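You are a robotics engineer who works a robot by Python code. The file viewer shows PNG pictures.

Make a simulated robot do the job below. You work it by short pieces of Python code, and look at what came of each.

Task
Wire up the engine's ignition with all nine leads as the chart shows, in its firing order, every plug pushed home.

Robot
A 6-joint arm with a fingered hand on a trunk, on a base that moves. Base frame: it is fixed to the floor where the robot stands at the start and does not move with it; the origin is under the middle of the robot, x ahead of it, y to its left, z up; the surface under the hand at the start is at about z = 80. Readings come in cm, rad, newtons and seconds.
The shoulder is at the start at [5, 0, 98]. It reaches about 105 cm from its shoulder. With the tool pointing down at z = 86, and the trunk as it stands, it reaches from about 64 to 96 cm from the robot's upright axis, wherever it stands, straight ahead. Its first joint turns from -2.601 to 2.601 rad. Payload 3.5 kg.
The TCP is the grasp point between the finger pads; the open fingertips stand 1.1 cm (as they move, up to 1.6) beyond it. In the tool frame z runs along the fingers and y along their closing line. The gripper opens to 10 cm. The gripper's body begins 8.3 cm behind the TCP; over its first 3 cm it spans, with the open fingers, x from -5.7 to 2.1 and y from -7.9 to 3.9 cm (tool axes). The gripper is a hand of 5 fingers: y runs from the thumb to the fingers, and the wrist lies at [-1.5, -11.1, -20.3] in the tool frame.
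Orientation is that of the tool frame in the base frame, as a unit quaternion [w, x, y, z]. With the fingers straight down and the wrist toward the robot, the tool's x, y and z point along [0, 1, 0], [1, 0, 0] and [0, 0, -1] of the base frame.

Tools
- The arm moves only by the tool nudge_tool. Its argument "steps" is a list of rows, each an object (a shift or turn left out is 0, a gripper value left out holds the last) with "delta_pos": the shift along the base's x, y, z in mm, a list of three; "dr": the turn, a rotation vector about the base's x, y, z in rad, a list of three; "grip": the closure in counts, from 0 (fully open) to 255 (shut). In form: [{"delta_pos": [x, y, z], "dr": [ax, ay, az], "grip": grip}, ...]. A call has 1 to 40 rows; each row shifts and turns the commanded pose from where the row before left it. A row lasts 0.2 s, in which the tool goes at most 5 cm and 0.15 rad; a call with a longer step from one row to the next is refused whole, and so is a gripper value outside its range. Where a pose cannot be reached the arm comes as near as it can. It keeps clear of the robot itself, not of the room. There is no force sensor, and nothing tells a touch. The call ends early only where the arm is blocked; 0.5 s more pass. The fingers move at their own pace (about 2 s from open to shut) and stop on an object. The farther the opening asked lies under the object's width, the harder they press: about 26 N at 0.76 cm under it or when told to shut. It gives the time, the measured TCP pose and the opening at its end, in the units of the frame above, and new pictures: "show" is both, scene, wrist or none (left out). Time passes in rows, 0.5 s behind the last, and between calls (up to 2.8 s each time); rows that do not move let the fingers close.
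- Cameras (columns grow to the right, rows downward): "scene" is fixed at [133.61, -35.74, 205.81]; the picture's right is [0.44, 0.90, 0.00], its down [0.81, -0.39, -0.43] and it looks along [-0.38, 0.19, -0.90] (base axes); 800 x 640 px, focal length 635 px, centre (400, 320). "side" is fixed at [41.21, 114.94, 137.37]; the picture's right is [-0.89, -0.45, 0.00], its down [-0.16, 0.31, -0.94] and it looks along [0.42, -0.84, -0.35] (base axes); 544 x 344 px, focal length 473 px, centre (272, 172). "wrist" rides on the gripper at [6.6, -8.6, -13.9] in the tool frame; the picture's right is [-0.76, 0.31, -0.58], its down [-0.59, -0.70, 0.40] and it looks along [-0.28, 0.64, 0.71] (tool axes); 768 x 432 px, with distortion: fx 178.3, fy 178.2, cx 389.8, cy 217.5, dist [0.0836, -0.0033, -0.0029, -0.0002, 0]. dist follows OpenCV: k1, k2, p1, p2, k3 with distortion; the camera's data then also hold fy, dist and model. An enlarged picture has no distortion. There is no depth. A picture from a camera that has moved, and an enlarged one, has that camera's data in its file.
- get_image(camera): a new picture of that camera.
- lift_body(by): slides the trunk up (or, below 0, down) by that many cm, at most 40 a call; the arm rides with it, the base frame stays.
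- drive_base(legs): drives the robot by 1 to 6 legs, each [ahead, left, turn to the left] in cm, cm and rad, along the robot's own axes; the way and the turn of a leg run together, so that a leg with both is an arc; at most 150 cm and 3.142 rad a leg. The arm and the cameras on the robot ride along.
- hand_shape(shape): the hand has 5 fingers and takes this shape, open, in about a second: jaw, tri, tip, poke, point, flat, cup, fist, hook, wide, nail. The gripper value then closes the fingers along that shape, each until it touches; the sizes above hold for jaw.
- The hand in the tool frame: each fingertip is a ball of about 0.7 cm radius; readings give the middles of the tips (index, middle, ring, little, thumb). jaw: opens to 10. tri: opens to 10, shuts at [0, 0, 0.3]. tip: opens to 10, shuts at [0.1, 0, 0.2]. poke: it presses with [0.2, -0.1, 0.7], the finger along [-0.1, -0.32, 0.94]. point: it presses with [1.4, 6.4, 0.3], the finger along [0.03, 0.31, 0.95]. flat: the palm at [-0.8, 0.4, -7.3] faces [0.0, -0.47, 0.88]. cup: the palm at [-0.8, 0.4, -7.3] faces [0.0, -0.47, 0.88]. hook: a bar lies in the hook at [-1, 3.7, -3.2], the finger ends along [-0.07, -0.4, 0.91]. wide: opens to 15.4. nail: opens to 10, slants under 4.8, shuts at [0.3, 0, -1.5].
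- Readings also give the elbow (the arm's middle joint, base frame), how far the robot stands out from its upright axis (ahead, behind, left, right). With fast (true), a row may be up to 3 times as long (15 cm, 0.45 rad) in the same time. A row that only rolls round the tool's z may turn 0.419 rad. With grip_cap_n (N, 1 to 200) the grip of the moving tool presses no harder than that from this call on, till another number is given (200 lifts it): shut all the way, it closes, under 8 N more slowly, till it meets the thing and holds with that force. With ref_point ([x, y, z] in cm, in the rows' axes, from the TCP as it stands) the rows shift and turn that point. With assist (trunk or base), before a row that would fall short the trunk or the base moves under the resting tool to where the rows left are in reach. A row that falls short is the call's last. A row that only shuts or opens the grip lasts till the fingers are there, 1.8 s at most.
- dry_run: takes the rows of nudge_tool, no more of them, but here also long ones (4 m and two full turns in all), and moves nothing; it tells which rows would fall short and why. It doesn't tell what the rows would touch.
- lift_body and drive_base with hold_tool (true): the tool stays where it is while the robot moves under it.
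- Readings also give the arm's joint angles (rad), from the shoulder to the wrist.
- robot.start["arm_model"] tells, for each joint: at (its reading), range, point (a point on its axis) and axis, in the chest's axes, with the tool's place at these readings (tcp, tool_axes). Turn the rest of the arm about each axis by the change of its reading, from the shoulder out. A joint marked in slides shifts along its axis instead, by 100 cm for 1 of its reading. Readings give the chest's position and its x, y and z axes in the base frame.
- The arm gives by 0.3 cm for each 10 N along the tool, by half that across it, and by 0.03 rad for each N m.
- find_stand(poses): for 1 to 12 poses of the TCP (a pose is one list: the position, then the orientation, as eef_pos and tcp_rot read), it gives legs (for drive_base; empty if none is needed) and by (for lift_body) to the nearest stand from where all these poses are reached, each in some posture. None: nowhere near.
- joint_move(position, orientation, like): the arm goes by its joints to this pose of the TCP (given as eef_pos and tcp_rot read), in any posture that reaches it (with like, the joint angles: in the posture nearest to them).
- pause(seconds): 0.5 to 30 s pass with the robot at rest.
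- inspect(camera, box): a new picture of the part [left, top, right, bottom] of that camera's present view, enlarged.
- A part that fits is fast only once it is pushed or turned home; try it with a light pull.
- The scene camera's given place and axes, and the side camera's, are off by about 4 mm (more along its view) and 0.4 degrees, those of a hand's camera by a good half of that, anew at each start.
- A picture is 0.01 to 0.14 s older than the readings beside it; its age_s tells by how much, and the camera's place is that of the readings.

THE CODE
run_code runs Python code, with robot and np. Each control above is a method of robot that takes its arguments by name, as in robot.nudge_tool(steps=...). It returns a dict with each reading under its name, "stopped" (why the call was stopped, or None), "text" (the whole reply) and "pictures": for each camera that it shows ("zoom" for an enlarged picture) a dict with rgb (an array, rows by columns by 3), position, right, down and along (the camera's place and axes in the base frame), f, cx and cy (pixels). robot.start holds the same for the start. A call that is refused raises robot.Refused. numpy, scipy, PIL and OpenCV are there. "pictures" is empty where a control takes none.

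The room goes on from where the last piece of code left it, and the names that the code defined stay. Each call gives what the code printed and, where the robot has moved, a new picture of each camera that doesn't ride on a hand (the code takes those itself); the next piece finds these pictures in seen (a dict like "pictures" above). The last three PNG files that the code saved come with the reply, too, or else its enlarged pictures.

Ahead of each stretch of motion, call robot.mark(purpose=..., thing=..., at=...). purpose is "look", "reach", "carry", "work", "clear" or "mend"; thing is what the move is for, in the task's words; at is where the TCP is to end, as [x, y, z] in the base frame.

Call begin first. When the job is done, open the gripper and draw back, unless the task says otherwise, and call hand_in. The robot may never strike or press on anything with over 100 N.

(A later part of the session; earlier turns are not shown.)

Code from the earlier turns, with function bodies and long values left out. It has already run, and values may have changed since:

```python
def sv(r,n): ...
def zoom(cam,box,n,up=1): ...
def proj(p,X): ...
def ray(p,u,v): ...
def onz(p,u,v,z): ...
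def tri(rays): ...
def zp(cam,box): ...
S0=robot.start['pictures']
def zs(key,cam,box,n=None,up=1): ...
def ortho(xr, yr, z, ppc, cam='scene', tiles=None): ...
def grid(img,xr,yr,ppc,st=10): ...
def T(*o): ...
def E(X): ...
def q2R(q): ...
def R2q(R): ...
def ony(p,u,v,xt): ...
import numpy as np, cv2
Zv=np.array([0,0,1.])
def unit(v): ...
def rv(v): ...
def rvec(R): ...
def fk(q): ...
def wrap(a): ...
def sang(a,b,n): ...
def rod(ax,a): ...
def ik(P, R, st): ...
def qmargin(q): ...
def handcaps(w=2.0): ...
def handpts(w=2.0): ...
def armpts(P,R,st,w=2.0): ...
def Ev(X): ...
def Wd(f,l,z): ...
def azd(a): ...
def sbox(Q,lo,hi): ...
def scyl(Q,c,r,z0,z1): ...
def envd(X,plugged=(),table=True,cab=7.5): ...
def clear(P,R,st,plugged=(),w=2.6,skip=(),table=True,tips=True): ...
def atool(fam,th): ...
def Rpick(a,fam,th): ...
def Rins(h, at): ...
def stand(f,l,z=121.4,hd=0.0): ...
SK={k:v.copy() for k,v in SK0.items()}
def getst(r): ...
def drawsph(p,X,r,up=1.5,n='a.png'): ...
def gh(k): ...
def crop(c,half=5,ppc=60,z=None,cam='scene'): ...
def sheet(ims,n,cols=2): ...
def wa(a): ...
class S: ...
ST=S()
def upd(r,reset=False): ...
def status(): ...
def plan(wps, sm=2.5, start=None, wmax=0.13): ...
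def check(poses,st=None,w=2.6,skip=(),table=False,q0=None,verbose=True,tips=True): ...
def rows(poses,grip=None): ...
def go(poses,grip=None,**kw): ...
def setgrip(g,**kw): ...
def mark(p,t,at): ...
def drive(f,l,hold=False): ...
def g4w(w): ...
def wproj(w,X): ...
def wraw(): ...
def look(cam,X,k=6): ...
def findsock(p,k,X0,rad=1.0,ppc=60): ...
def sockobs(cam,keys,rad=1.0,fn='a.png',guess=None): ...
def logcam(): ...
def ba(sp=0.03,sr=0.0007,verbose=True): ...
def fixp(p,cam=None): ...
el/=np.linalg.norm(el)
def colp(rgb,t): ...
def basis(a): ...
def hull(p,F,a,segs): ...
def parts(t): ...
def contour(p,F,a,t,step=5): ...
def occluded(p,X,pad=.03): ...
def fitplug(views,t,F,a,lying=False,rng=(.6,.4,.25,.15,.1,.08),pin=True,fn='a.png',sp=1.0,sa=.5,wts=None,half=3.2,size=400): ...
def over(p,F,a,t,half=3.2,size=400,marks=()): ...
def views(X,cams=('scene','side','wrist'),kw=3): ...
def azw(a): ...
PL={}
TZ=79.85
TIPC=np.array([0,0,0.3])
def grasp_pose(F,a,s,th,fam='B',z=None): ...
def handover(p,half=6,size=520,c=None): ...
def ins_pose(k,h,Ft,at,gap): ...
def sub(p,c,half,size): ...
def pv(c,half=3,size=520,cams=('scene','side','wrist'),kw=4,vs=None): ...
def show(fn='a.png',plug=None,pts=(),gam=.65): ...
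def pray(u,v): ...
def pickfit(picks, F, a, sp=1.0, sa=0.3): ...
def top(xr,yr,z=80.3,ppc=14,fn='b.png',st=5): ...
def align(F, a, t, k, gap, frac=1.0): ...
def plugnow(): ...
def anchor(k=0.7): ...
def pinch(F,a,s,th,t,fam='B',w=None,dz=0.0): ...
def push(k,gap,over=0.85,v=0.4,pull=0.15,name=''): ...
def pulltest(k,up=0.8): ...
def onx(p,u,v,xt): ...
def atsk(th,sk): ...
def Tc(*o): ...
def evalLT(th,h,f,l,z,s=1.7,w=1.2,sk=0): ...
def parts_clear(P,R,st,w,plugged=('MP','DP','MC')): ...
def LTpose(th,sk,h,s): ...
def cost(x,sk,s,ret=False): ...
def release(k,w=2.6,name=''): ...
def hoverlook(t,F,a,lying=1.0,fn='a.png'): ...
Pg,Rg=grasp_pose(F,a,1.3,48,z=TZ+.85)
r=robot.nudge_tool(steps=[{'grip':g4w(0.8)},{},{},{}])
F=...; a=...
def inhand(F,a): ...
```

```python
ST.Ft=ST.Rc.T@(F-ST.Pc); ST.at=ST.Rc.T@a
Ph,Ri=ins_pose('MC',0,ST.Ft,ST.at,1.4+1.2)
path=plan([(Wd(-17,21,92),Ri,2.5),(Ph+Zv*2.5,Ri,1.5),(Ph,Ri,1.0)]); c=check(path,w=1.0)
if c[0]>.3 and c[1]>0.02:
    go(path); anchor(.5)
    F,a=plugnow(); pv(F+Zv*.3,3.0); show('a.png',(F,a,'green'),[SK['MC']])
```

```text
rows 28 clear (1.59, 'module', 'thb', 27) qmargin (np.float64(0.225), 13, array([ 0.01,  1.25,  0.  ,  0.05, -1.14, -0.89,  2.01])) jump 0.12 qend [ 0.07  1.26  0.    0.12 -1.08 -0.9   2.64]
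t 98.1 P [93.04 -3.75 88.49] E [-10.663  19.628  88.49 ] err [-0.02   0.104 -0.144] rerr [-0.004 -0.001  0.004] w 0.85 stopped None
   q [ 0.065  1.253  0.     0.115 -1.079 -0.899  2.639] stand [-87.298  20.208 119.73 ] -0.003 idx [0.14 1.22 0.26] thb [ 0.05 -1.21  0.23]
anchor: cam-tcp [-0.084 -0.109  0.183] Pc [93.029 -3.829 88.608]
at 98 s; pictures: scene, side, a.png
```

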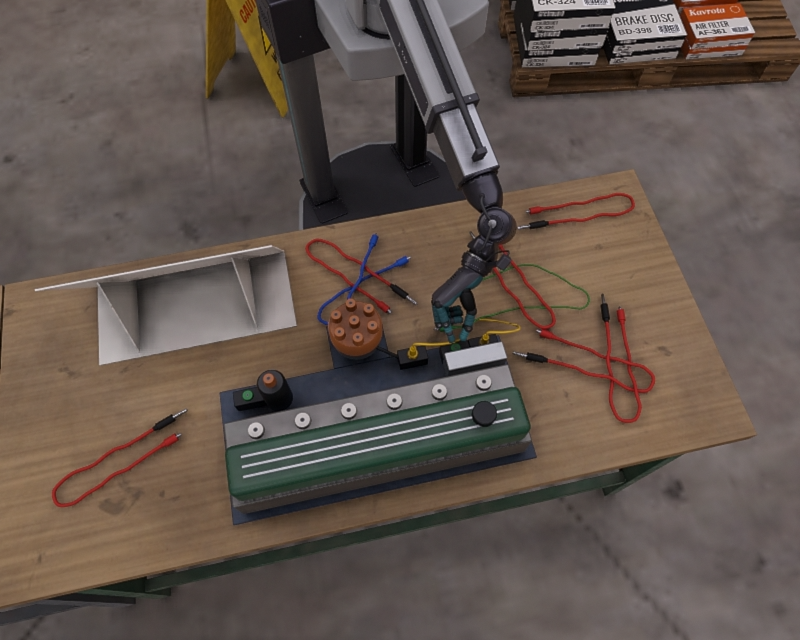

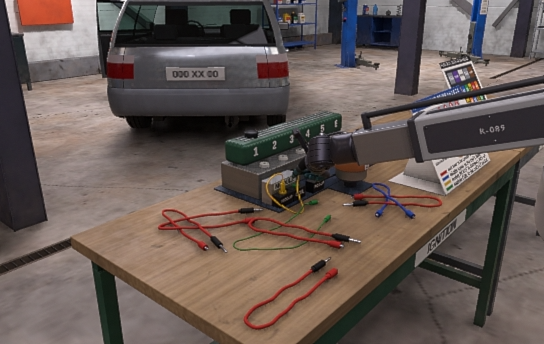

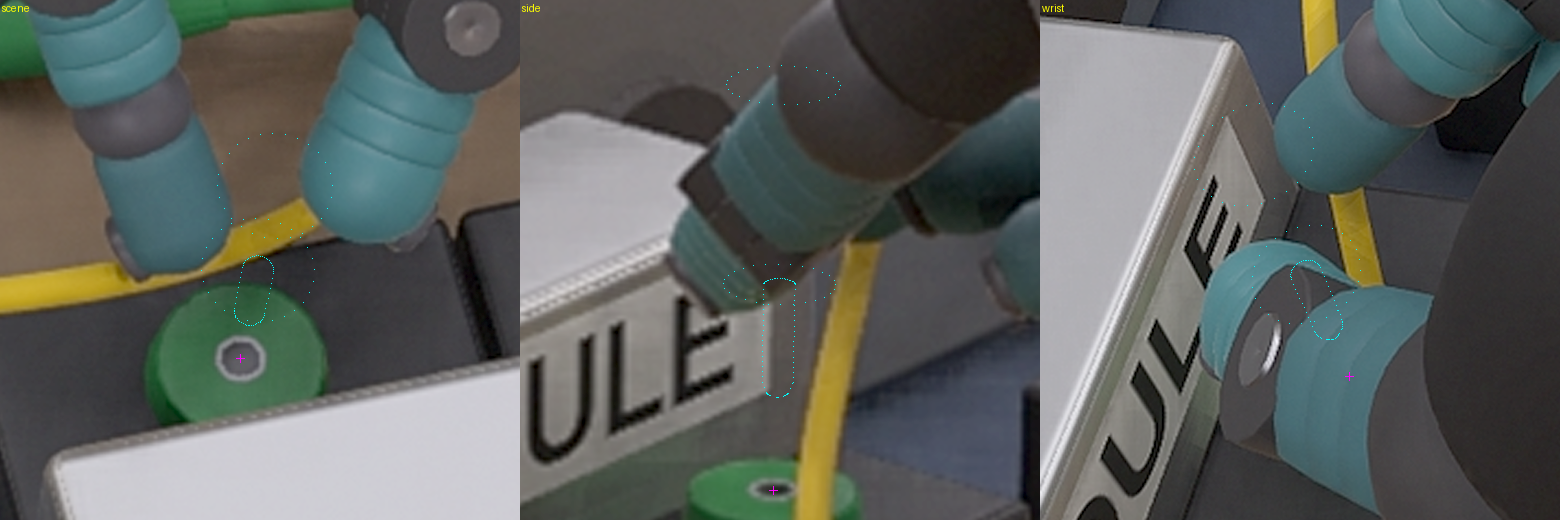

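```python
X=onz(fixp(S0['side'],'side'),314,203,80.5); print(X)
pv(X,7,kw=2); show('a.png')
```

```text
[87.261 -3.106 80.5  ]
at 98 s; pictures: a.png
```

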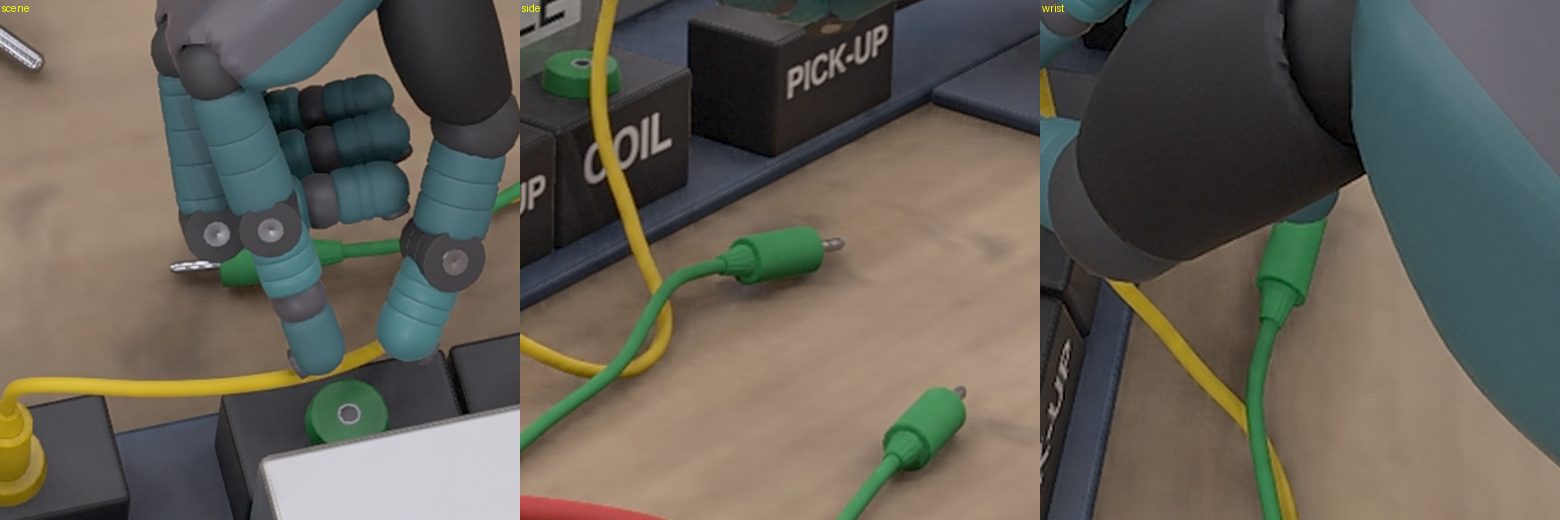

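```python
F,a=pickfit([(1.4,170,267),(0,221,269),(-3.35,343,250),(1.4,845,243),(-3.35,722,265),(-2.45,745,259),(-3.35,1272,322),(-2.45,1281,290)],X,wa(-110),sp=3,sa=1)
print(F,a,azw(a),Ev(F))
F,a,info,im=fitplug(views(F,kw=3),'green',F,a,lying=2.,fn='b.png',rng=(.3,.2,.15,.1,.08)); print(F,a,azw(a),info)
Pg,Rg=grasp_pose(F,a,1.4,50,z=TZ+.9); print(parts_clear(Pg,Rg,ST.st,2.2,('MP','DP')),ik(Pg,Rg,ST.st)[0])
```

```text
resid [0.16, 0.16, 0.09, 0.02, 0.14, 0.06, 0.16, 0.18]
[86.881 -4.216 80.457] [-0.4   -0.9   -0.172] -113.95470024581527 [[-16.542  17.733  80.457]]
[86.874 -4.067 80.516] [-0.502 -0.861 -0.083] -120.25676476220522 [('scene', 15, 0.034), ('side', 25, 0.004), ('wrist', 10, 0.053)]
{'table': (0.12, 'thb'), 'block': (7.29, 'plm'), 'cover': (13.41, 'plm'), 'oil': (17.7, 'plm'), 'module': (1.89, 'plm'), 'boxes': (-0.34, 'idx'), 'dist': (12.87, 'idx'), 'coil': (33.67, 'idx'), 'chart': (31.51, 'idx'), 'sT1': (18.67, 'lit'), 'sT5': (15.04, 'lit'), 'sT3': (14.53, 'lit'), 'sT6': (17.84, 'lit'), 'sT2': (21.04, 'lit'), 'sT4': (21.39, 'lit'), 'sTC': (17.9, 'lit'), 'sDP': (7.51, 'rng'), 'pDP': (7.5, 'rng'), 'sMC': (0.71, 'mid'), 'sMP': (0.08, 'plm'), 'pMP': (-0.56, 'plm'), 'sC1': (9.23, 'plm'), 'sC2': (12.4, 'mid'), 'sC3': (17.91, 'mid'), 'sC4': (25.13, 'rng'), 'sC5': (33.01, 'rng'), 'sC6': (41.25, 'rng'), 'sCT': (36.11, 'rng'), 'sLT': (41.33, 'rng')} [ 0.001  1.204  0.     0.174 -1.064 -1.133  0.7  ]
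at 98 s; pictures: b.png
```

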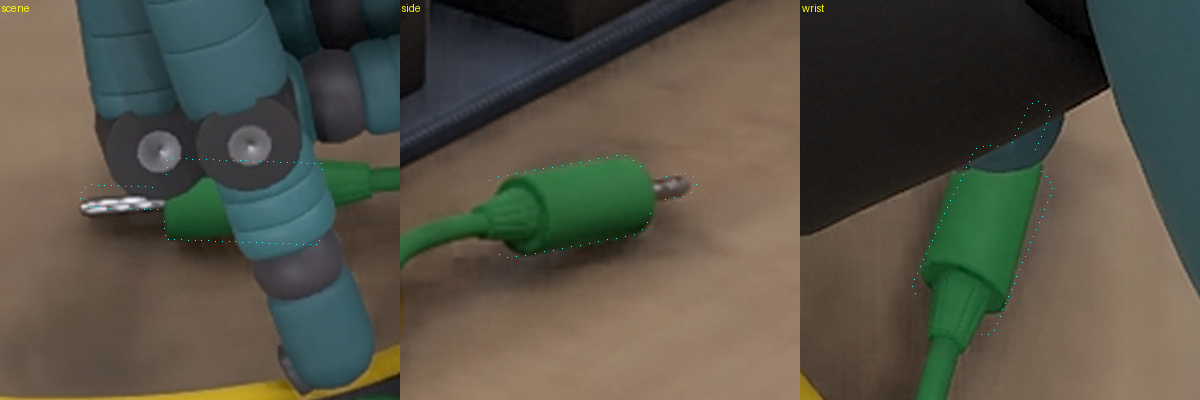

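```python
F=np.array([86.88,-4.12,80.5]); a=unit([-.46,-.88,-.12]); PL['G1']=(F,a)
Pg,Rg=grasp_pose(F,a,1.6,33,z=TZ+.95)
stL=stand(-75,48,119.7)
print({k:v for k,v in parts_clear(Pg,Rg,stL,2.2,('MP','DP')).items() if v[0]<4},ik(Pg,Rg,stL)[0],ik(Pg+Zv*7,Rg,stL)[0],ik(Pg+Zv*7,Rg,ST.st)[0])
def LTpath(Ft,at,start,hf=-3,gap=2.3):
    Ph,Ri=ins_pose('LT',hf,Ft,at,gap); R2=Rins(-22,at)
    return plan([(start[0]+[-1,-2,7],None,1.5),(Wd(-8,6,104),R2,2.5),(Wd(-3,-14,106),None,2.5),(Wd(-5,-26,100),None,2),(Wd(-9.5,-25.3,92),Rins(-19,at),1.2),(Ph-el*.6+Zv*.5,Rins(-12,at),.8),(Ph,Ri,.5)],start=start)
for th in (20,26,33):
    at=atool('B',th); Ft=TIPC+1.6*at
    p=LTpath(Ft,at,(Pg,Rg)); c=check(p,st=stL,w=.6,q0=ik(Pg,Rg,stL)[0])
    if th==26:
        q=ik(Pg,Rg,stL)[0]
        for i,(P,R) in enumerate(p):
            q=min(ik(P,R,stL),key=lambda x:np.abs(x-q)[4:].sum())
            if i%2==0 or i>len(p)-8: print(i,Ev(P)[0],np.round(q,2),{k:v for k,v in parts_clear(P,R,stL,.6,('MP','DP')).items() if v[0]<2.5})
```

```text
{'table': (0.17, 'thb'), 'module': (2.71, 'plm'), 'boxes': (0.19, 'mid'), 'sMC': (1.0, 'mid'), 'sMP': (2.56, 'plm'), 'pMP': (1.15, 'plm')} [ 0.648  1.188  0.     0.049 -0.53  -0.51   0.055] [ 0.648  1.316  0.     0.027 -0.436 -0.624 -0.056] [ 0.091  1.353  0.     0.113 -0.737 -0.964  0.545]
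rows 53 clear (-0.03, 'coil', 'thb', 52) qmargin (np.float64(-0.054), 45, array([ 1.13,  1.28,  0.  ,  0.29, -1.67, -0.1 ,  3.06])) jump 2.96 qend [ 1.2   1.24  0.    0.3  -1.36  0.23  2.64]
rows 53 clear (-0.06, 'coil', 'thb', 52) qmargin (np.float64(0.136), 10, array([ 0.76,  1.35,  0.  ,  0.03, -0.4 , -0.46,  0.42])) jump 0.86 qend [ 1.2   1.26  0.    0.3   1.29 -0.2  -0.07]
0 [-16.169  19.405  81.362] [ 0.65  1.19  0.    0.05 -0.52 -0.51  0.05] {'table': (0.46, 'thb'), 'boxes': (0.34, 'mid'), 'sMC': (1.06, 'mid'), 'pMP': (1.33, 'plm')}
2 [-16.326  18.724  83.548] [ 0.66  1.23  0.    0.04 -0.48 -0.54 -0.01] {'boxes': (2.1, 'idx'), 'sMC': (2.26, 'mid'), 'pMP': (2.13, 'plm')}
4 [-16.529  17.846  86.368] [ 0.68  1.29  0.    0.03 -0.42 -0.58 -0.09] {}
6 [-16.221  16.778  88.793] [ 0.71  1.33  0.    0.03 -0.38 -0.58 -0.05] {}
8 [-15.228  15.455  90.691] [ 0.74  1.34  0.    0.03 -0.37 -0.52  0.16] {}
10 [-14.209  14.121  92.568] [ 0.76  1.35  0.    0.03 -0.4  -0.46  0.42] {}
12 [-13.189  12.788  94.445] [ 0.78  1.36  0.    0.03 -0.5  -0.41  0.75] {'pDP': (2.34, 'idx')}
14 [-12.17   11.455  96.322] [ 0.78  1.37  0.    0.03 -0.66 -0.38  1.14] {}
16 [-11.151  10.121  98.199] [ 0.77  1.38  0.    0.04 -0.85 -0.39  1.56] {}
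18 [-10.131   8.788 100.076] [ 0.76  1.39  0.    0.05 -1.01 -0.44  1.95] {}
20 [ -9.112   7.454 101.953] [ 0.74  1.4   0.    0.06 -1.11 -0.51  2.29] {}
22 [ -8.073   5.723 103.667] [ 0.74  1.42  0.    0.08 -1.14 -0.58  2.53] {}
24 [ -6.919   1.675 104.432] [ 0.78  1.44  0.    0.11 -1.11 -0.57  2.53] {}
26 [ -5.73   -3.08  104.908] [ 0.84  1.45  0.    0.14 -1.05 -0.52  2.45] {}
28 [ -4.541  -7.836 105.384] [ 0.89  1.47  0.    0.18 -0.98 -0.49  2.37] {}
30 [ -3.431 -12.535 105.76 ] [ 0.93  1.48  0.    0.22 -0.92 -0.46  2.3 ] {}
32 [ -3.409 -16.451 104.774] [ 0.97  1.47  0.    0.24 -0.89 -0.42  2.26] {}
34 [ -3.989 -19.934 103.033] [ 1.01  1.45  0.    0.26 -0.87 -0.38  2.23] {}
36 [ -4.57  -23.417 101.291] [ 1.05  1.43  0.    0.29 -0.85 -0.34  2.2 ] {}
38 [ -5.33  -25.75   99.453] [ 1.08  1.41  0.    0.3  -0.83 -0.3   2.18] {}
40 [ -6.451 -25.774  97.42 ] [ 1.09  1.38  0.    0.3  -0.85 -0.26  2.19] {}
42 [ -7.605 -25.595  95.369] [ 1.11  1.35  0.    0.29 -0.87 -0.22  2.21] {'chart': (2.32, 'boom')}
44 [ -8.758 -25.415  93.319] [ 1.12  1.32  0.    0.29 -0.9  -0.18  2.23] {'chart': (2.18, 'boom')}
46 [ -9.413 -25.083  91.499] [ 1.14  1.3   0.    0.29 -0.85 -0.13  2.17] {'coil': (1.6, 'thb'), 'chart': (2.0, 'boom'), 'sCT': (2.24, 'thb')}
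47 [ -9.385 -24.807  90.753] [ 1.14  1.29  0.    0.29 -0.71 -0.1   2.01] {'coil': (0.98, 'thb'), 'chart': (1.95, 'boom'), 'sCT': (2.11, 'thb')}
48 [ -9.318 -24.519  90.026] [ 1.15  1.28  0.    0.29 -0.41 -0.07  1.7 ] {'coil': (0.44, 'thb'), 'chart': (2.21, 'boom'), 'sCT': (2.07, 'thb')}
49 [ -9.268 -24.211  89.403] [ 1.16  1.27  0.    0.29  0.44 -0.06  0.84] {'coil': (0.12, 'thb'), 'chart': (1.57, 'boom'), 'sCT': (2.01, 'thb')}
50 [ -9.244 -23.889  88.96 ] [ 1.18  1.27  0.    0.29  1.1  -0.12  0.15] {'coil': (0.05, 'thb'), 'chart': (2.07, 'boom'), 'sCT': (2.01, 'thb')}
51 [ -9.241 -23.669  88.761] [ 1.19  1.26  0.    0.3   1.26 -0.18 -0.03] {'coil': (-0.03, 'thb'), 'chart': (1.18, 'boom'), 'sCT': (2.06, 'thb')}
52 [ -9.241 -23.592  88.697] [ 1.2   1.26  0.    0.3   1.29 -0.2  -0.07] {'coil': (-0.06, 'thb'), 'chart': (0.86, 'boom'), 'sCT': (2.08, 'thb')}
rows 52 clear (-0.1, 'coil', 'thb', 51) qmargin (np.float64(0.119), 37, array([ 1.07,  1.44,  0.  ,  0.31, -0.66, -0.41,  1.94])) jump 0.45 qend [ 1.18  1.29  0.    0.3   0.7  -0.23  0.44]
at 98 s; pictures: none, as the robot has not moved
```

```python
for stL in (stand(-77,48,112),stand(-78,46,108),stand(-78,48,104)):
  print(Ev([stL[0],stL[1],stL[3]]),ik(Pg,Rg,stL)[0])
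  for th in (20,26,33):
    at=atool('B',th); Ft=TIPC+1.6*at
    for hf in range(0,-12,-1):
        Ph,Ri=ins_pose('LT',hf,Ft,at,2.3); ch=min(parts_clear(Ph-Zv*d,Ri,stL,.6)['chart'][0] for d in (0,2.3))
        if ch>.6: break
    p=LTpath(Ft,at,(Pg,Rg),hf); print(th,hf,ch,end=' '); c=check(p,st=stL,w=.6,q0=ik(Pg,Rg,stL)[0])
    print('      min chart',min(parts_clear(P,R,stL,.6)['chart'][0] for P,R in p[30:]),'min dist',min(min(parts_clear(P,R,stL,.6)[k][0] for k in('dist','sT1','sT4')) for P,R in p[30:]))
```

```text
[[-77.  48. 112.]] [ 0.632  1.338  0.     0.043 -0.438 -0.65  -0.049]
20 -2 0.86 rows 53 clear (0.01, 'coil', 'thb', 52) qmargin (np.float64(0.148), 11, array([ 0.76,  1.5 ,  0.  ,  0.03, -0.32, -0.53,  0.46])) jump 1.02 qend [ 1.19  1.34  0.    0.29  1.36 -0.24 -0.06]
      min chart 0.86 min dist 3.1
26 -3 0.82 rows 53 clear (-0.06, 'coil', 'thb', 52) qmargin (np.float64(0.125), 38, array([ 1.06,  1.51,  0.  ,  0.31, -0.68, -0.38,  2.02])) jump 0.5 qend [ 1.17  1.36  0.    0.29  0.85 -0.23  0.38]
      min chart 0.82 min dist 3.68
33 -8 0.64 rows 52 clear (-0.31, 'coil', 'thb', 51) qmargin (np.float64(0.083), 37, array([ 1.05,  1.54,  0.  ,  0.31, -0.57, -0.5 ,  1.84])) jump 0.17 qend [ 1.14  1.39  0.    0.29  0.11 -0.27  1.08]
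      min chart 0.64 min dist 4.29
[[-78.  46. 108.]] [ 0.589  1.414  0.     0.038 -0.438 -0.737 -0.038]
20 -2 0.84 rows 53 clear (0.01, 'coil', 'thb', 52) qmargin (np.float64(0.138), 11, array([ 0.72,  1.58,  0.  ,  0.03, -0.34, -0.62,  0.49])) jump 0.75 qend [ 1.16  1.39  0.    0.27  1.13 -0.23  0.17]
      min chart 0.84 min dist 3.03
26 -6 0.62 rows 53 clear (-0.17, 'coil', 'thb', 52) qmargin (np.float64(0.162), 10, array([ 0.7 ,  1.59,  0.  ,  0.03, -0.35, -0.69,  0.37])) jump 0.29 qend [ 1.13  1.41  0.    0.27  0.42 -0.22  0.85]
      min chart 0.62 min dist 3.66
33 -8 0.63 rows 52 clear (-0.31, 'coil', 'thb', 51) qmargin (np.float64(0.122), 37, array([ 1.03,  1.59,  0.  ,  0.31, -0.56, -0.56,  1.84])) jump 0.16 qend [ 1.11  1.44  0.    0.27  0.01 -0.32  1.18]
      min chart 0.63 min dist 4.33
[[-78.  48. 104.]] [ 0.625  1.492  0.     0.04  -0.375 -0.795 -0.131]
20 -1 0.63 rows 53 clear (0.05, 'coil', 'thb', 52) qmargin (np.float64(0.13), 38, array([ 1.05,  1.58,  0.  ,  0.31, -0.67, -0.37,  2.06])) jump 0.54 qend [ 1.18  1.44  0.    0.28  1.01 -0.29  0.3 ]
      min chart 0.63 min dist 2.86
26 -6 0.61 rows 53 clear (-0.17, 'coil', 'thb', 52) qmargin (np.float64(0.096), 38, array([ 1.05,  1.61,  0.  ,  0.31, -0.56, -0.47,  1.89])) jump 0.23 qend [ 1.15  1.47  0.    0.28  0.39 -0.28  0.87]
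      min chart 0.61 min dist 3.58
33 -8 0.67 rows 52 clear (-0.31, 'coil', 'thb', 51) qmargin (np.float64(0.042), 37, array([ 1.04,  1.64,  0.  ,  0.32, -0.5 , -0.59,  1.76])) jump 0.16 qend [ 1.13  1.5   0.    0.28  0.05 -0.38  1.14]
      min chart 0.67 min dist 4.31
at 98 s; pictures: none, as the robot has not moved
```

```python
Pg,Rg=grasp_pose(F,a,1.6,30,z=TZ+.95)
mark('mend','green lead plug, regrip',Pg)
back=ST.Pc-3.0*ST.Rc[:,2]+Zv*2
path=plan([(back,None,1.5),(Pg+[-.5,0,11],Rg,2.5),(Pg+[-.3,0,7],Rg,2)]); c=check(path,w=2.2)
if c[0]>.3 and c[1]>0.02:
    go(path,grip=g4w(2.3))
    drive(-77,48,hold=True)
    r=robot.lift_body(by=112-ST.st[3],hold_tool=True); upd(r,True); status()
    F,a=hoverlook('green',F,a,lying=2.)
```

```text
rows 22 clear (1.86, 'module', 'thb', 0) qmargin (np.float64(0.353), 9, array([ 0.11,  1.36,  0.  ,  0.07, -0.88, -0.86,  1.72])) jump 0.16 qend [ 0.11  1.36  0.    0.11 -0.69 -0.93  0.53]
t 102.8 P [87.36 -2.7  87.82] E [-16.431  19.32   87.82 ] err [-0.01  -0.092 -0.256] rerr [-0.004 -0.003 -0.003] w 2.17 stopped None
   q [ 0.106  1.354  0.     0.105 -0.693 -0.937  0.541] stand [-87.298  20.208 119.73 ] -0.003 idx [0.05 1.84 0.41] thb [-0.04 -1.86  0.31]
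t 109.3 P [87.61 -2.16 88.04] E [-16.315  19.903  88.04 ] err [0. 0. 0.] rerr [0. 0. 0.] w 2.17 stopped None
   q [ 0.649  1.33   0.     0.044 -0.36  -0.637 -0.091] stand [-76.971  48.11  119.72 ] 0.001 idx [0.05 1.84 0.41] thb [-0.04 -1.86  0.31]
t 111.2 P [87.67 -2.13 88.09] E [-16.263  19.946  88.09 ] err [0. 0. 0.] rerr [0. 0. 0.] w 2.17 stopped None
   q [ 0.649  1.478  0.     0.03  -0.304 -0.778 -0.166] stand [-76.885  48.223 111.95 ] 0.001 idx [0.05 1.84 0.41] thb [-0.04 -1.86  0.31]
anchor: cam-tcp [-0.01   0.037  0.063] Pc [87.666 -2.117 88.112]
plug [86.849 -4.106 80.5  ] [-0.368 -0.908 -0.201] az -112.1 [('scene', 43, 0.018), ('side', 25, 0.028), ('wrist', 25, 0.046)]
at 111 s; pictures: scene, side, a.png
```

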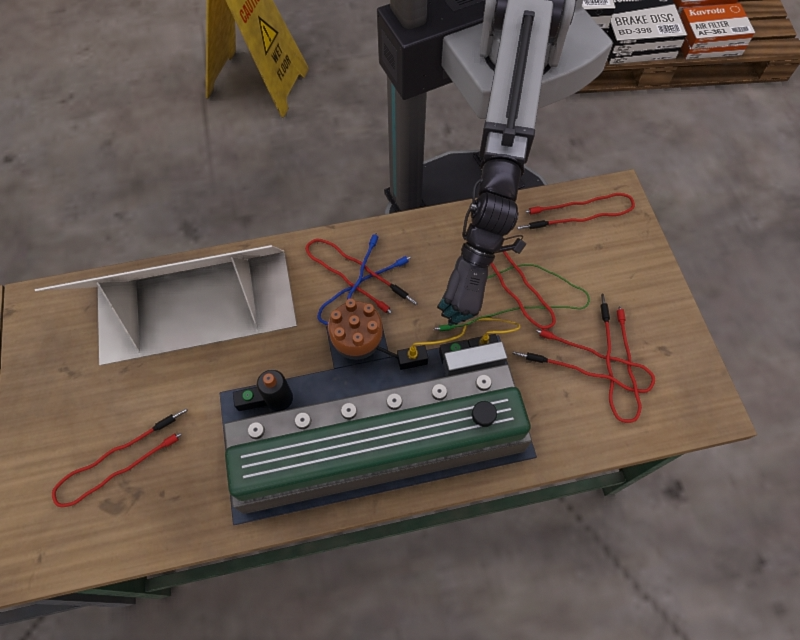

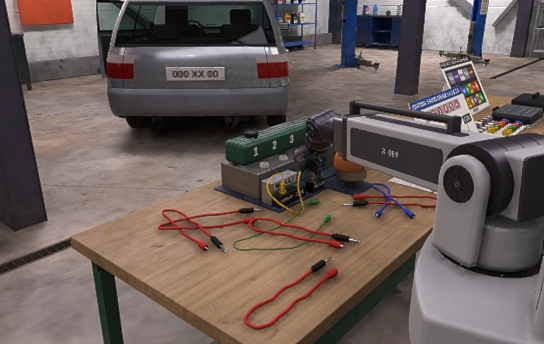

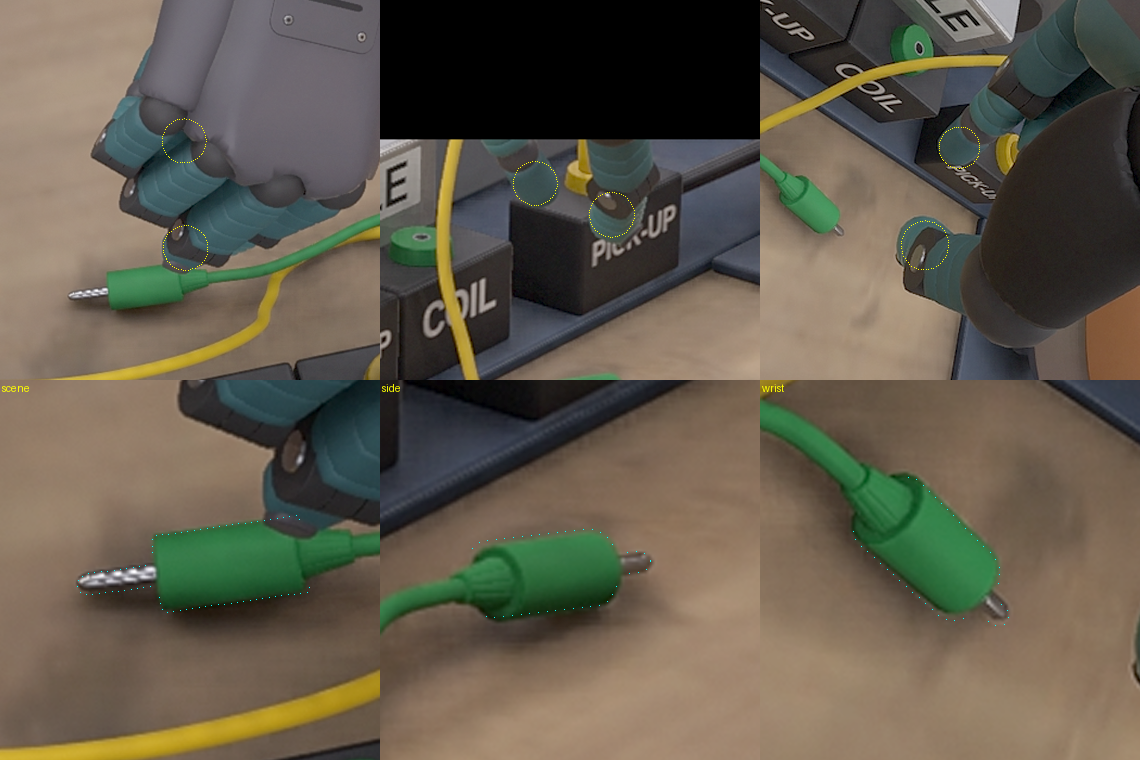

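```python
a=unit([-.38,-.905,-.185]); PL['G1']=(F,a)
Pg,Rg=grasp_pose(F,a,1.55,31,z=80.8)
path=plan([(Pg+Zv*2.5,Rg,1.5),(Pg,Rg,.7)],sm=1.5); check(path,w=2.2)
go(path)
r=robot.nudge_tool(steps=[{'grip':255},{},{},{}]); upd(r); status()
ST.at=Rg.T@a; ST.Ft=Rg.T@(F-ST.Pc); ST.Ft[1]=ST.tips[[0,4],1].mean(); ST.t='green'
mark('carry','green lead plug to coil LT socket',SK['LT']+Zv*1.6)
go(plan([(ST.Pc+[-1,-1.5,5],None,1.2)],sm=1.5))
F,a=plugnow(); pv(F-a*.8,3.0); show('a.png',(F,a,'green'))
```

```text
rows 9 clear (0.4, 'boxes', 'mid', 8) qmargin (np.float64(0.147), 0, array([ 0.65,  1.47,  0.  ,  0.03, -0.29, -0.77, -0.18])) jump 0.05 qend [ 0.7   1.35  0.    0.04 -0.15 -0.64 -0.33]
t 113.4 P [87.49 -2.67 81.18] E [-16.312  19.379  81.18 ] err [ 0.011 -0.065  0.099] rerr [-0.     0.007  0.002] w 2.21 stopped None
   q [ 0.696  1.354  0.     0.044 -0.154 -0.644 -0.332] stand [-76.909  48.238 111.95 ] 0.001 idx [0.05 1.84 0.41] thb [-0.02 -1.88  0.11]
t 115.7 P [87.49 -2.68 81.13] E [-16.31   19.369  81.13 ] err [ 0.011 -0.075  0.049] rerr [-0.     0.007  0.002] w 0.04 stopped None
   q [ 0.696  1.353  0.     0.044 -0.154 -0.642 -0.332] stand [-76.895  48.221 111.95 ] 0.001 idx [0.29 0.84 0.27] thb [-0.48 -1.12  0.29]
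t 117.4 P [86.47 -4.35 86.08] E [-16.911  17.507  86.08 ] err [-0.009 -0.245 -0.001] rerr [0.003 0.005 0.002] w 0.0 stopped None
   q [ 0.735  1.447  0.     0.037 -0.099 -0.731 -0.408] stand [-76.895  48.221 111.94 ] 0.001 idx [0.14 0.8  0.27] thb [-0.72 -1.08  0.44]
at 117 s; pictures: scene, side, a.png
```

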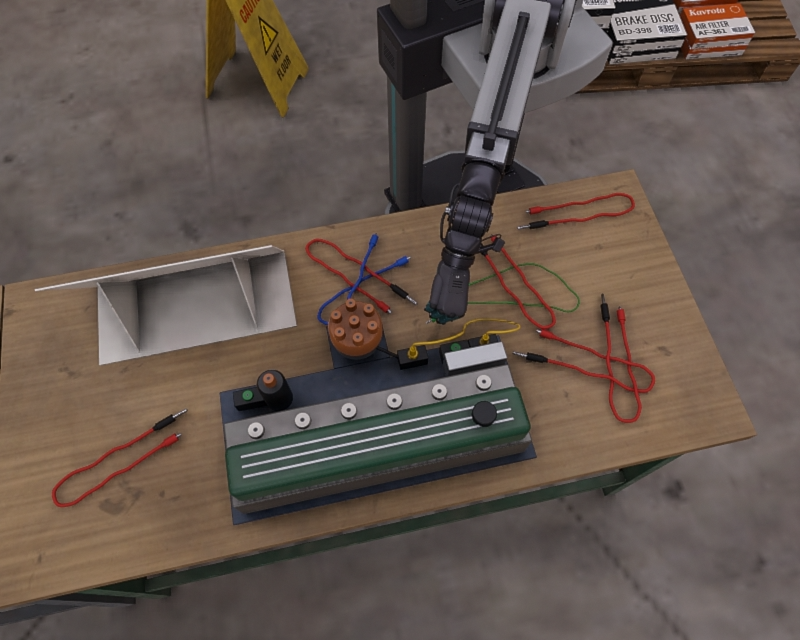

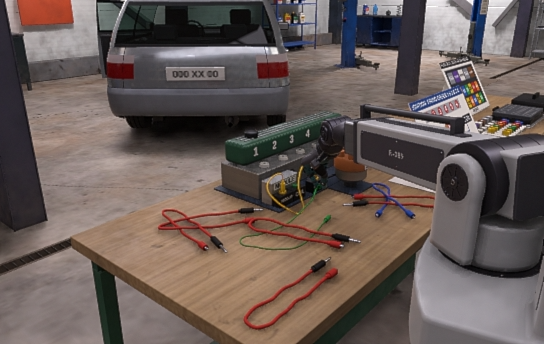

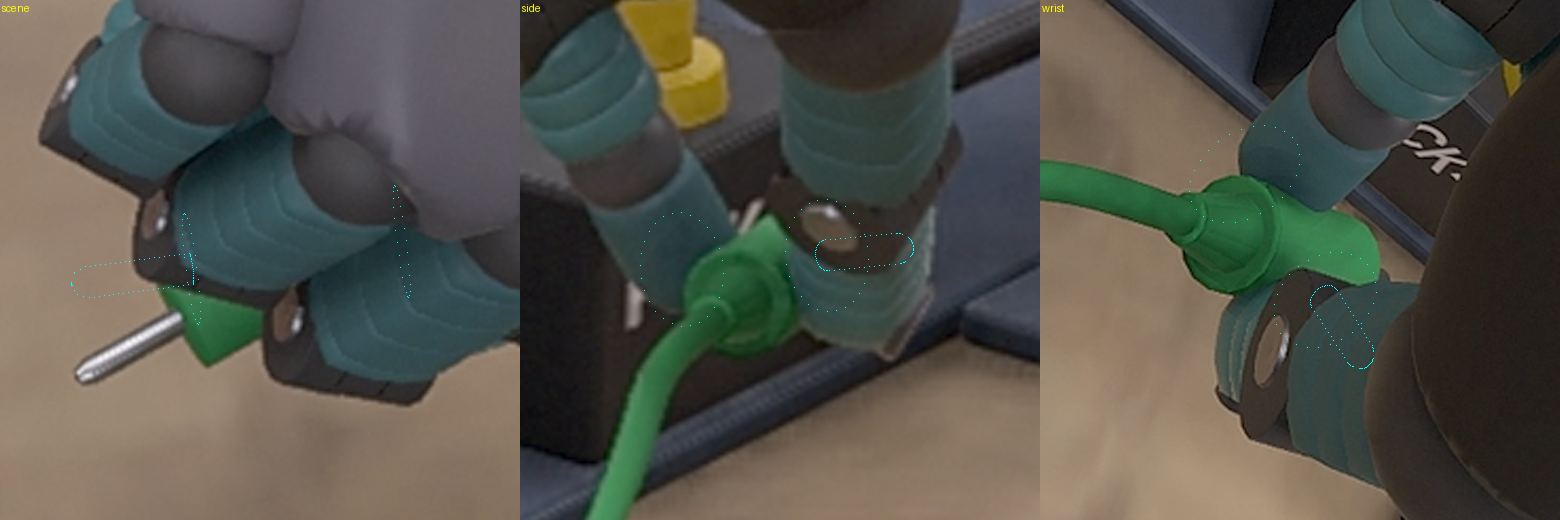

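```python
F,a=pickfit([(1.4,76,381),(0,188,320),(-2.45,738,302),(-3.35,706,318),(-2.45,1230,236),(-3.35,1188,220),(None,1330,262)],F,a,sp=2,sa=1)
inhand(F,a); print(F,a); show('a.png',(F,a,'green'))
Ft=ST.Rc.T@(F-ST.Pc); at=ST.Rc.T@a
for hf in range(30,-30,-5):
    Ph,Ri=ins_pose('LT',hf,Ft,at,0); c=parts_clear(Ph,Ri,ST.st,.6); print(hf,{k:v for k,v in c.items() if v[0]<2},np.round(ik(Ph,Ri,ST.st)[0],2))
```

```text
resid [0.02, 0.07, 0.07, 0.08, 0.05, 0.08, 0.01]
Ft [-1.232  0.353  1.115] at [-0.786  0.441  0.434] theta 28.9 grip s 1.29 tips off axis [-0.07   0.074 -0.202]
[86.198 -5.907 85.328] [ 0.064 -0.988 -0.137]
30 {'boxes': (1.22, 'mid'), 'coil': (1.52, 'thb'), 'chart': (-4.32, 'boom')} [ 1.27  1.42  0.    0.38  0.84 -0.9   0.49]
25 {'boxes': (1.26, 'mid'), 'coil': (1.35, 'thb'), 'chart': (-4.34, 'boom')} [ 1.26  1.42  0.    0.36  0.8  -0.83  0.58]
20 {'boxes': (1.35, 'mid'), 'coil': (1.17, 'thb'), 'chart': (-4.49, 'boom')} [ 1.25  1.42  0.    0.35  0.74 -0.76  0.68]
15 {'boxes': (1.49, 'mid'), 'coil': (1.0, 'thb'), 'chart': (-4.25, 'boom')} [ 1.23  1.41  0.    0.34  0.67 -0.69  0.79]
10 {'boxes': (1.68, 'mid'), 'coil': (0.83, 'thb'), 'chart': (-3.33, 'boom')} [ 1.22  1.41  0.    0.33  0.59 -0.63  0.92]
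5 {'boxes': (1.78, 'idx'), 'coil': (0.67, 'thb'), 'chart': (-1.73, 'boom')} [ 1.2   1.41  0.    0.32  0.47 -0.58  1.08]
0 {'boxes': (1.81, 'idx'), 'coil': (0.51, 'thb'), 'chart': (-0.41, 'boom')} [ 1.18  1.41  0.    0.31  0.33 -0.53  1.26]
-5 {'boxes': (1.84, 'idx'), 'coil': (0.35, 'thb'), 'chart': (0.44, 'boom')} [ 1.16  1.41  0.    0.3   0.17 -0.51  1.47]
-10 {'boxes': (1.87, 'idx'), 'coil': (0.1, 'thb'), 'chart': (1.32, 'boom')} [ 1.13  1.41  0.    0.3  -0.01 -0.5   1.69]
-15 {'boxes': (1.9, 'idx'), 'coil': (-0.27, 'thb'), 'sCT': (1.67, 'thb')} [ 1.11  1.4   0.    0.3  -0.19 -0.51  1.92]
-20 {'boxes': (1.93, 'idx'), 'coil': (-0.67, 'thb'), 'sCT': (1.28, 'thb')} [ 1.09  1.4   0.    0.3  -0.35 -0.53  2.13]
-25 {'boxes': (1.96, 'idx'), 'coil': (-1.07, 'thb'), 'sT4': (1.69, 'boom'), 'sCT': (0.89, 'thb')} [ 1.07  1.41  0.    0.3  -0.49 -0.58  2.32]
at 117 s; pictures: a.png
```

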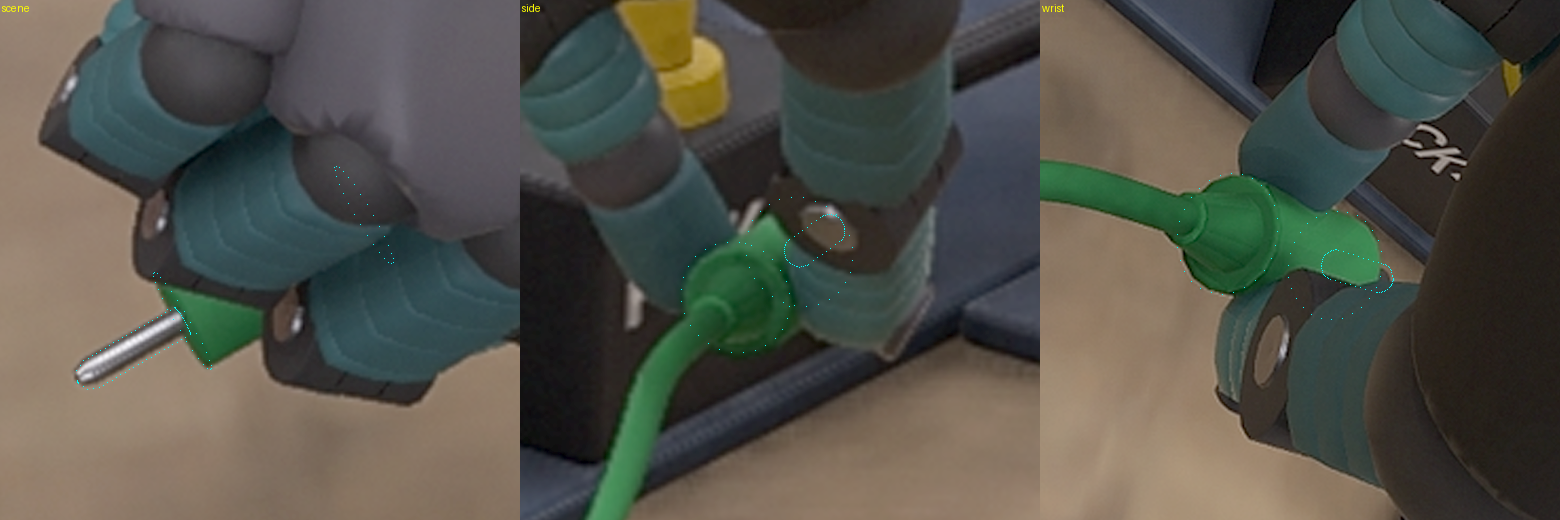

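```python
pv(F-a*.8,3.0); show('a.png',(F,a,'green'))
ST.Ft,ST.at=Ft,at
def LTpath(Ft,at,hf=-7,gap=2.3):
    Ph,Ri=ins_pose('LT',hf,Ft,at,gap); R2=Rins(-22,at)
    return [(Wd(-8,6,103),R2,2.5),(Wd(-3,-14,105),None,2.5),(Wd(-5,-26,99),None,2),(Wd(-9.5,-25.3,92),Rins(-18,at),1.2),(Ph-el*.6+Zv*.5,Rins(-12,at),.8),(Ph,Ri,.5)]
p=plan(LTpath(Ft,at)); check(p,w=.6)
q=ST.q
for i,(P,R) in enumerate(p):
    q=min(ik(P,R,ST.st),key=lambda x:np.abs(x-q)[4:].sum())
    if i%3==0 or i>len(p)-6: print(i,Ev(P)[0],np.round(q,2),{k:v for k,v in parts_clear(P,R,ST.st,.6,('MP','DP')).items() if v[0]<2.5})
```

```text
rows 50 clear (-0.39, 'chart', 'boom', 49) qmargin (np.float64(0.004), 36, array([ 1.06,  1.56,  0.  ,  0.33, -0.35, -0.7 ,  2.13])) jump 0.17 qend [ 1.15  1.44  0.    0.3   0.1  -0.53  1.56]
0 [-16.866  17.625  86.257] [ 0.74  1.45  0.    0.04 -0.09 -0.72 -0.38] {}
3 [-15.729  16.135  88.404] [ 0.77  1.47  0.    0.04 -0.1  -0.68 -0.08] {}
6 [-14.398  14.388  90.919] [ 0.78  1.5   0.    0.04 -0.16 -0.63  0.33] {}
9 [-13.066  12.642  93.434] [ 0.79  1.52  0.    0.04 -0.27 -0.62  0.8 ] {'pDP': (1.44, 'idx')}
12 [-11.734  10.896  95.949] [ 0.78  1.54  0.    0.05 -0.42 -0.64  1.3 ] {}
15 [-10.402   9.149  98.464] [ 0.76  1.57  0.    0.07 -0.53 -0.72  1.77] {}
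18 [ -9.07    7.403 100.979] [ 0.74  1.6   0.    0.09 -0.6  -0.83  2.2 ] {}
21 [ -7.633   4.425 103.089] [ 0.74  1.63  0.    0.13 -0.6  -0.91  2.47] {}
24 [ -5.846  -2.614 103.861] [ 0.82  1.64  0.    0.18 -0.54 -0.88  2.39] {}
27 [ -4.046  -9.814 104.581] [ 0.89  1.64  0.    0.24 -0.48 -0.85  2.31] {}
30 [ -3.368 -16.208 103.896] [ 0.95  1.63  0.    0.28 -0.43 -0.81  2.24] {}
33 [ -4.247 -21.481 101.26 ] [ 1.01  1.59  0.    0.31 -0.39 -0.75  2.19] {}
36 [ -5.322 -25.705  98.557] [ 1.06  1.56  0.    0.33 -0.35 -0.7   2.13] {}
39 [ -7.195 -25.659  95.585] [ 1.08  1.52  0.    0.32 -0.3  -0.65  2.07] {}
42 [ -9.063 -25.348  92.618] [ 1.11  1.48  0.    0.31 -0.25 -0.6   2.  ] {'coil': (2.32, 'lit'), 'chart': (1.22, 'boom')}
45 [ -9.545 -24.72   90.204] [ 1.12  1.45  0.    0.3  -0.13 -0.55  1.84] {'coil': (1.46, 'thb'), 'chart': (0.36, 'boom'), 'sCT': (2.44, 'thb')}
46 [ -9.56  -24.448  89.559] [ 1.13  1.44  0.    0.3  -0.06 -0.54  1.77] {'coil': (0.96, 'thb'), 'chart': (0.19, 'boom'), 'sCT': (2.27, 'thb')}
47 [ -9.566 -24.14   89.102] [ 1.14  1.44  0.    0.3   0.01 -0.53  1.67] {'coil': (0.58, 'thb'), 'chart': (-0.08, 'boom'), 'sCT': (2.24, 'thb')}
48 [ -9.567 -23.918  88.897] [ 1.15  1.44  0.    0.3   0.07 -0.53  1.59] {'coil': (0.38, 'thb'), 'chart': (-0.31, 'boom'), 'sCT': (2.19, 'thb')}
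49 [ -9.567 -23.839  88.832] [ 1.15  1.44  0.    0.3   0.1  -0.53  1.56] {'coil': (0.31, 'thb'), 'chart': (-0.39, 'boom'), 'sCT': (2.15, 'thb')}
at 117 s; pictures: a.png
```

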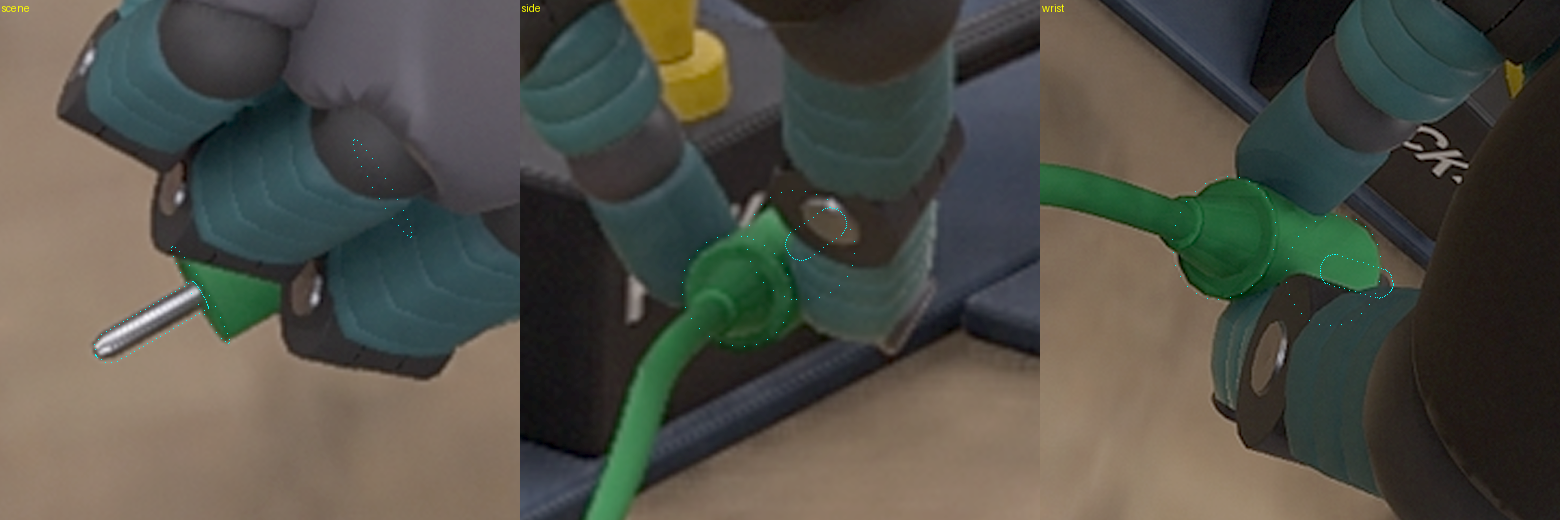

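```python
p=plan([(Wd(-9,8,101),Rins(-22,at),2.5),(Wd(-4,-12,104),None,2.2),(Wd(-6,-23,100),None,1.8)],wmax=.11); c=check(p,w=.6)
if c[0]>1 and c[1]>0.02:
    go(p); anchor(.6); F,a=plugnow(); pv(F-a*.5,3.0); show('a.png',(F,a,'green'))
```

```text
rows 43 clear (1.61, 'pDP', 'idx', 12) qmargin (np.float64(0.125), 42, array([ 1.04,  1.58,  0.  ,  0.31, -0.37, -0.73,  2.16])) jump 0.14 qend [ 1.04  1.58  0.    0.31 -0.37 -0.73  2.16]
t 127.8 P [ 87.82 -46.37 100.01] E [ -5.763 -23.03  100.01 ] err [ 0.223 -0.084  0.01 ] rerr [-0.005  0.002 -0.002] w 0.0 stopped None
   q [ 1.037  1.578  0.     0.307 -0.377 -0.728  2.164] stand [-76.854  48.179 111.95 ] 0.001 idx [0.22 0.34 0.08] thb [-0.05 -0.68  0.35]
anchor: cam-tcp [-0.096 -0.15  -0.106] Pc [ 87.702 -46.381  99.974]
at 128 s; pictures: scene, side, a.png
```

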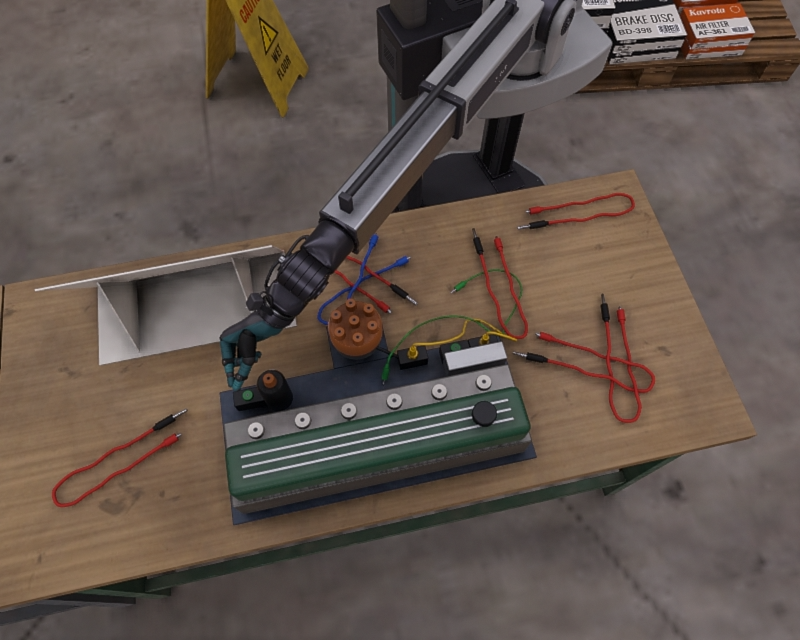

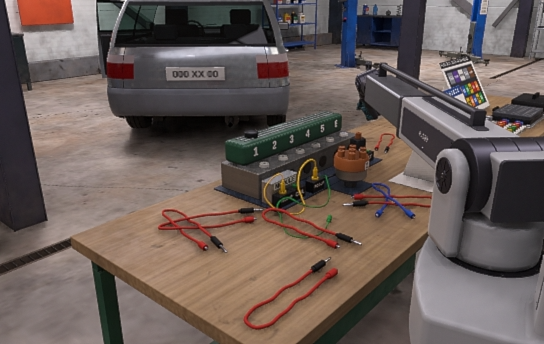

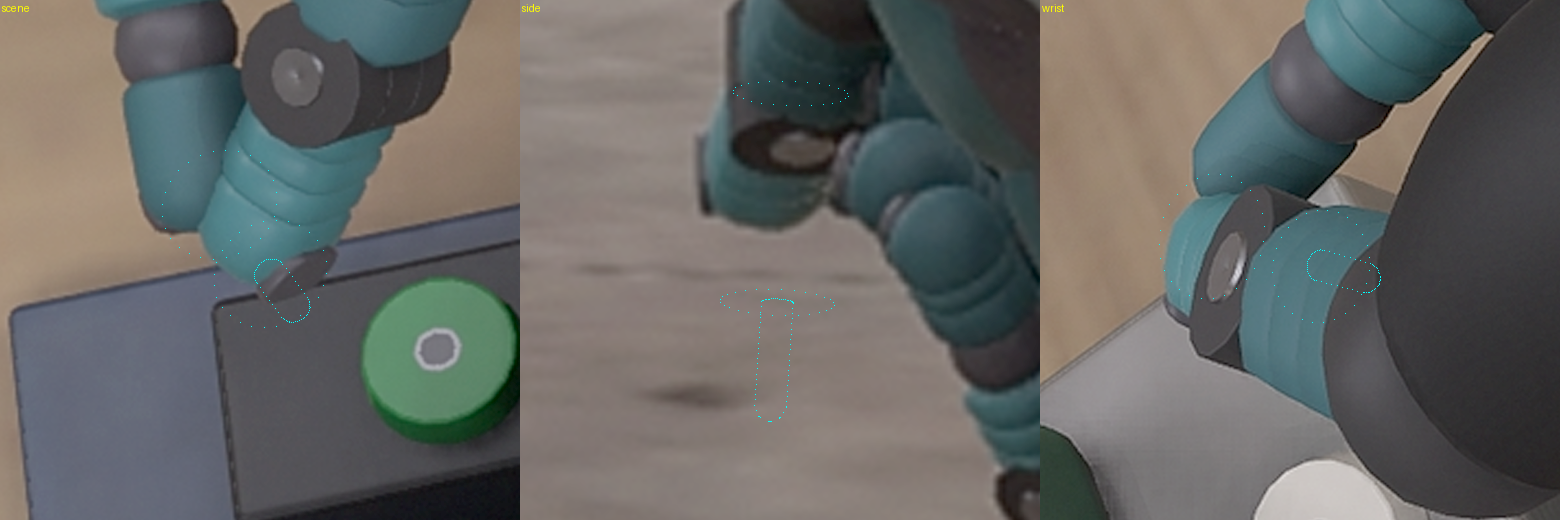

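```python
top((68,104),(-30,28),z=81,ppc=24,st=5,fn='a.png')
zs('x','side',[250,150,380,250],'b.png',2.2);
```

```text
at 128 s; pictures: a.png, b.png
```

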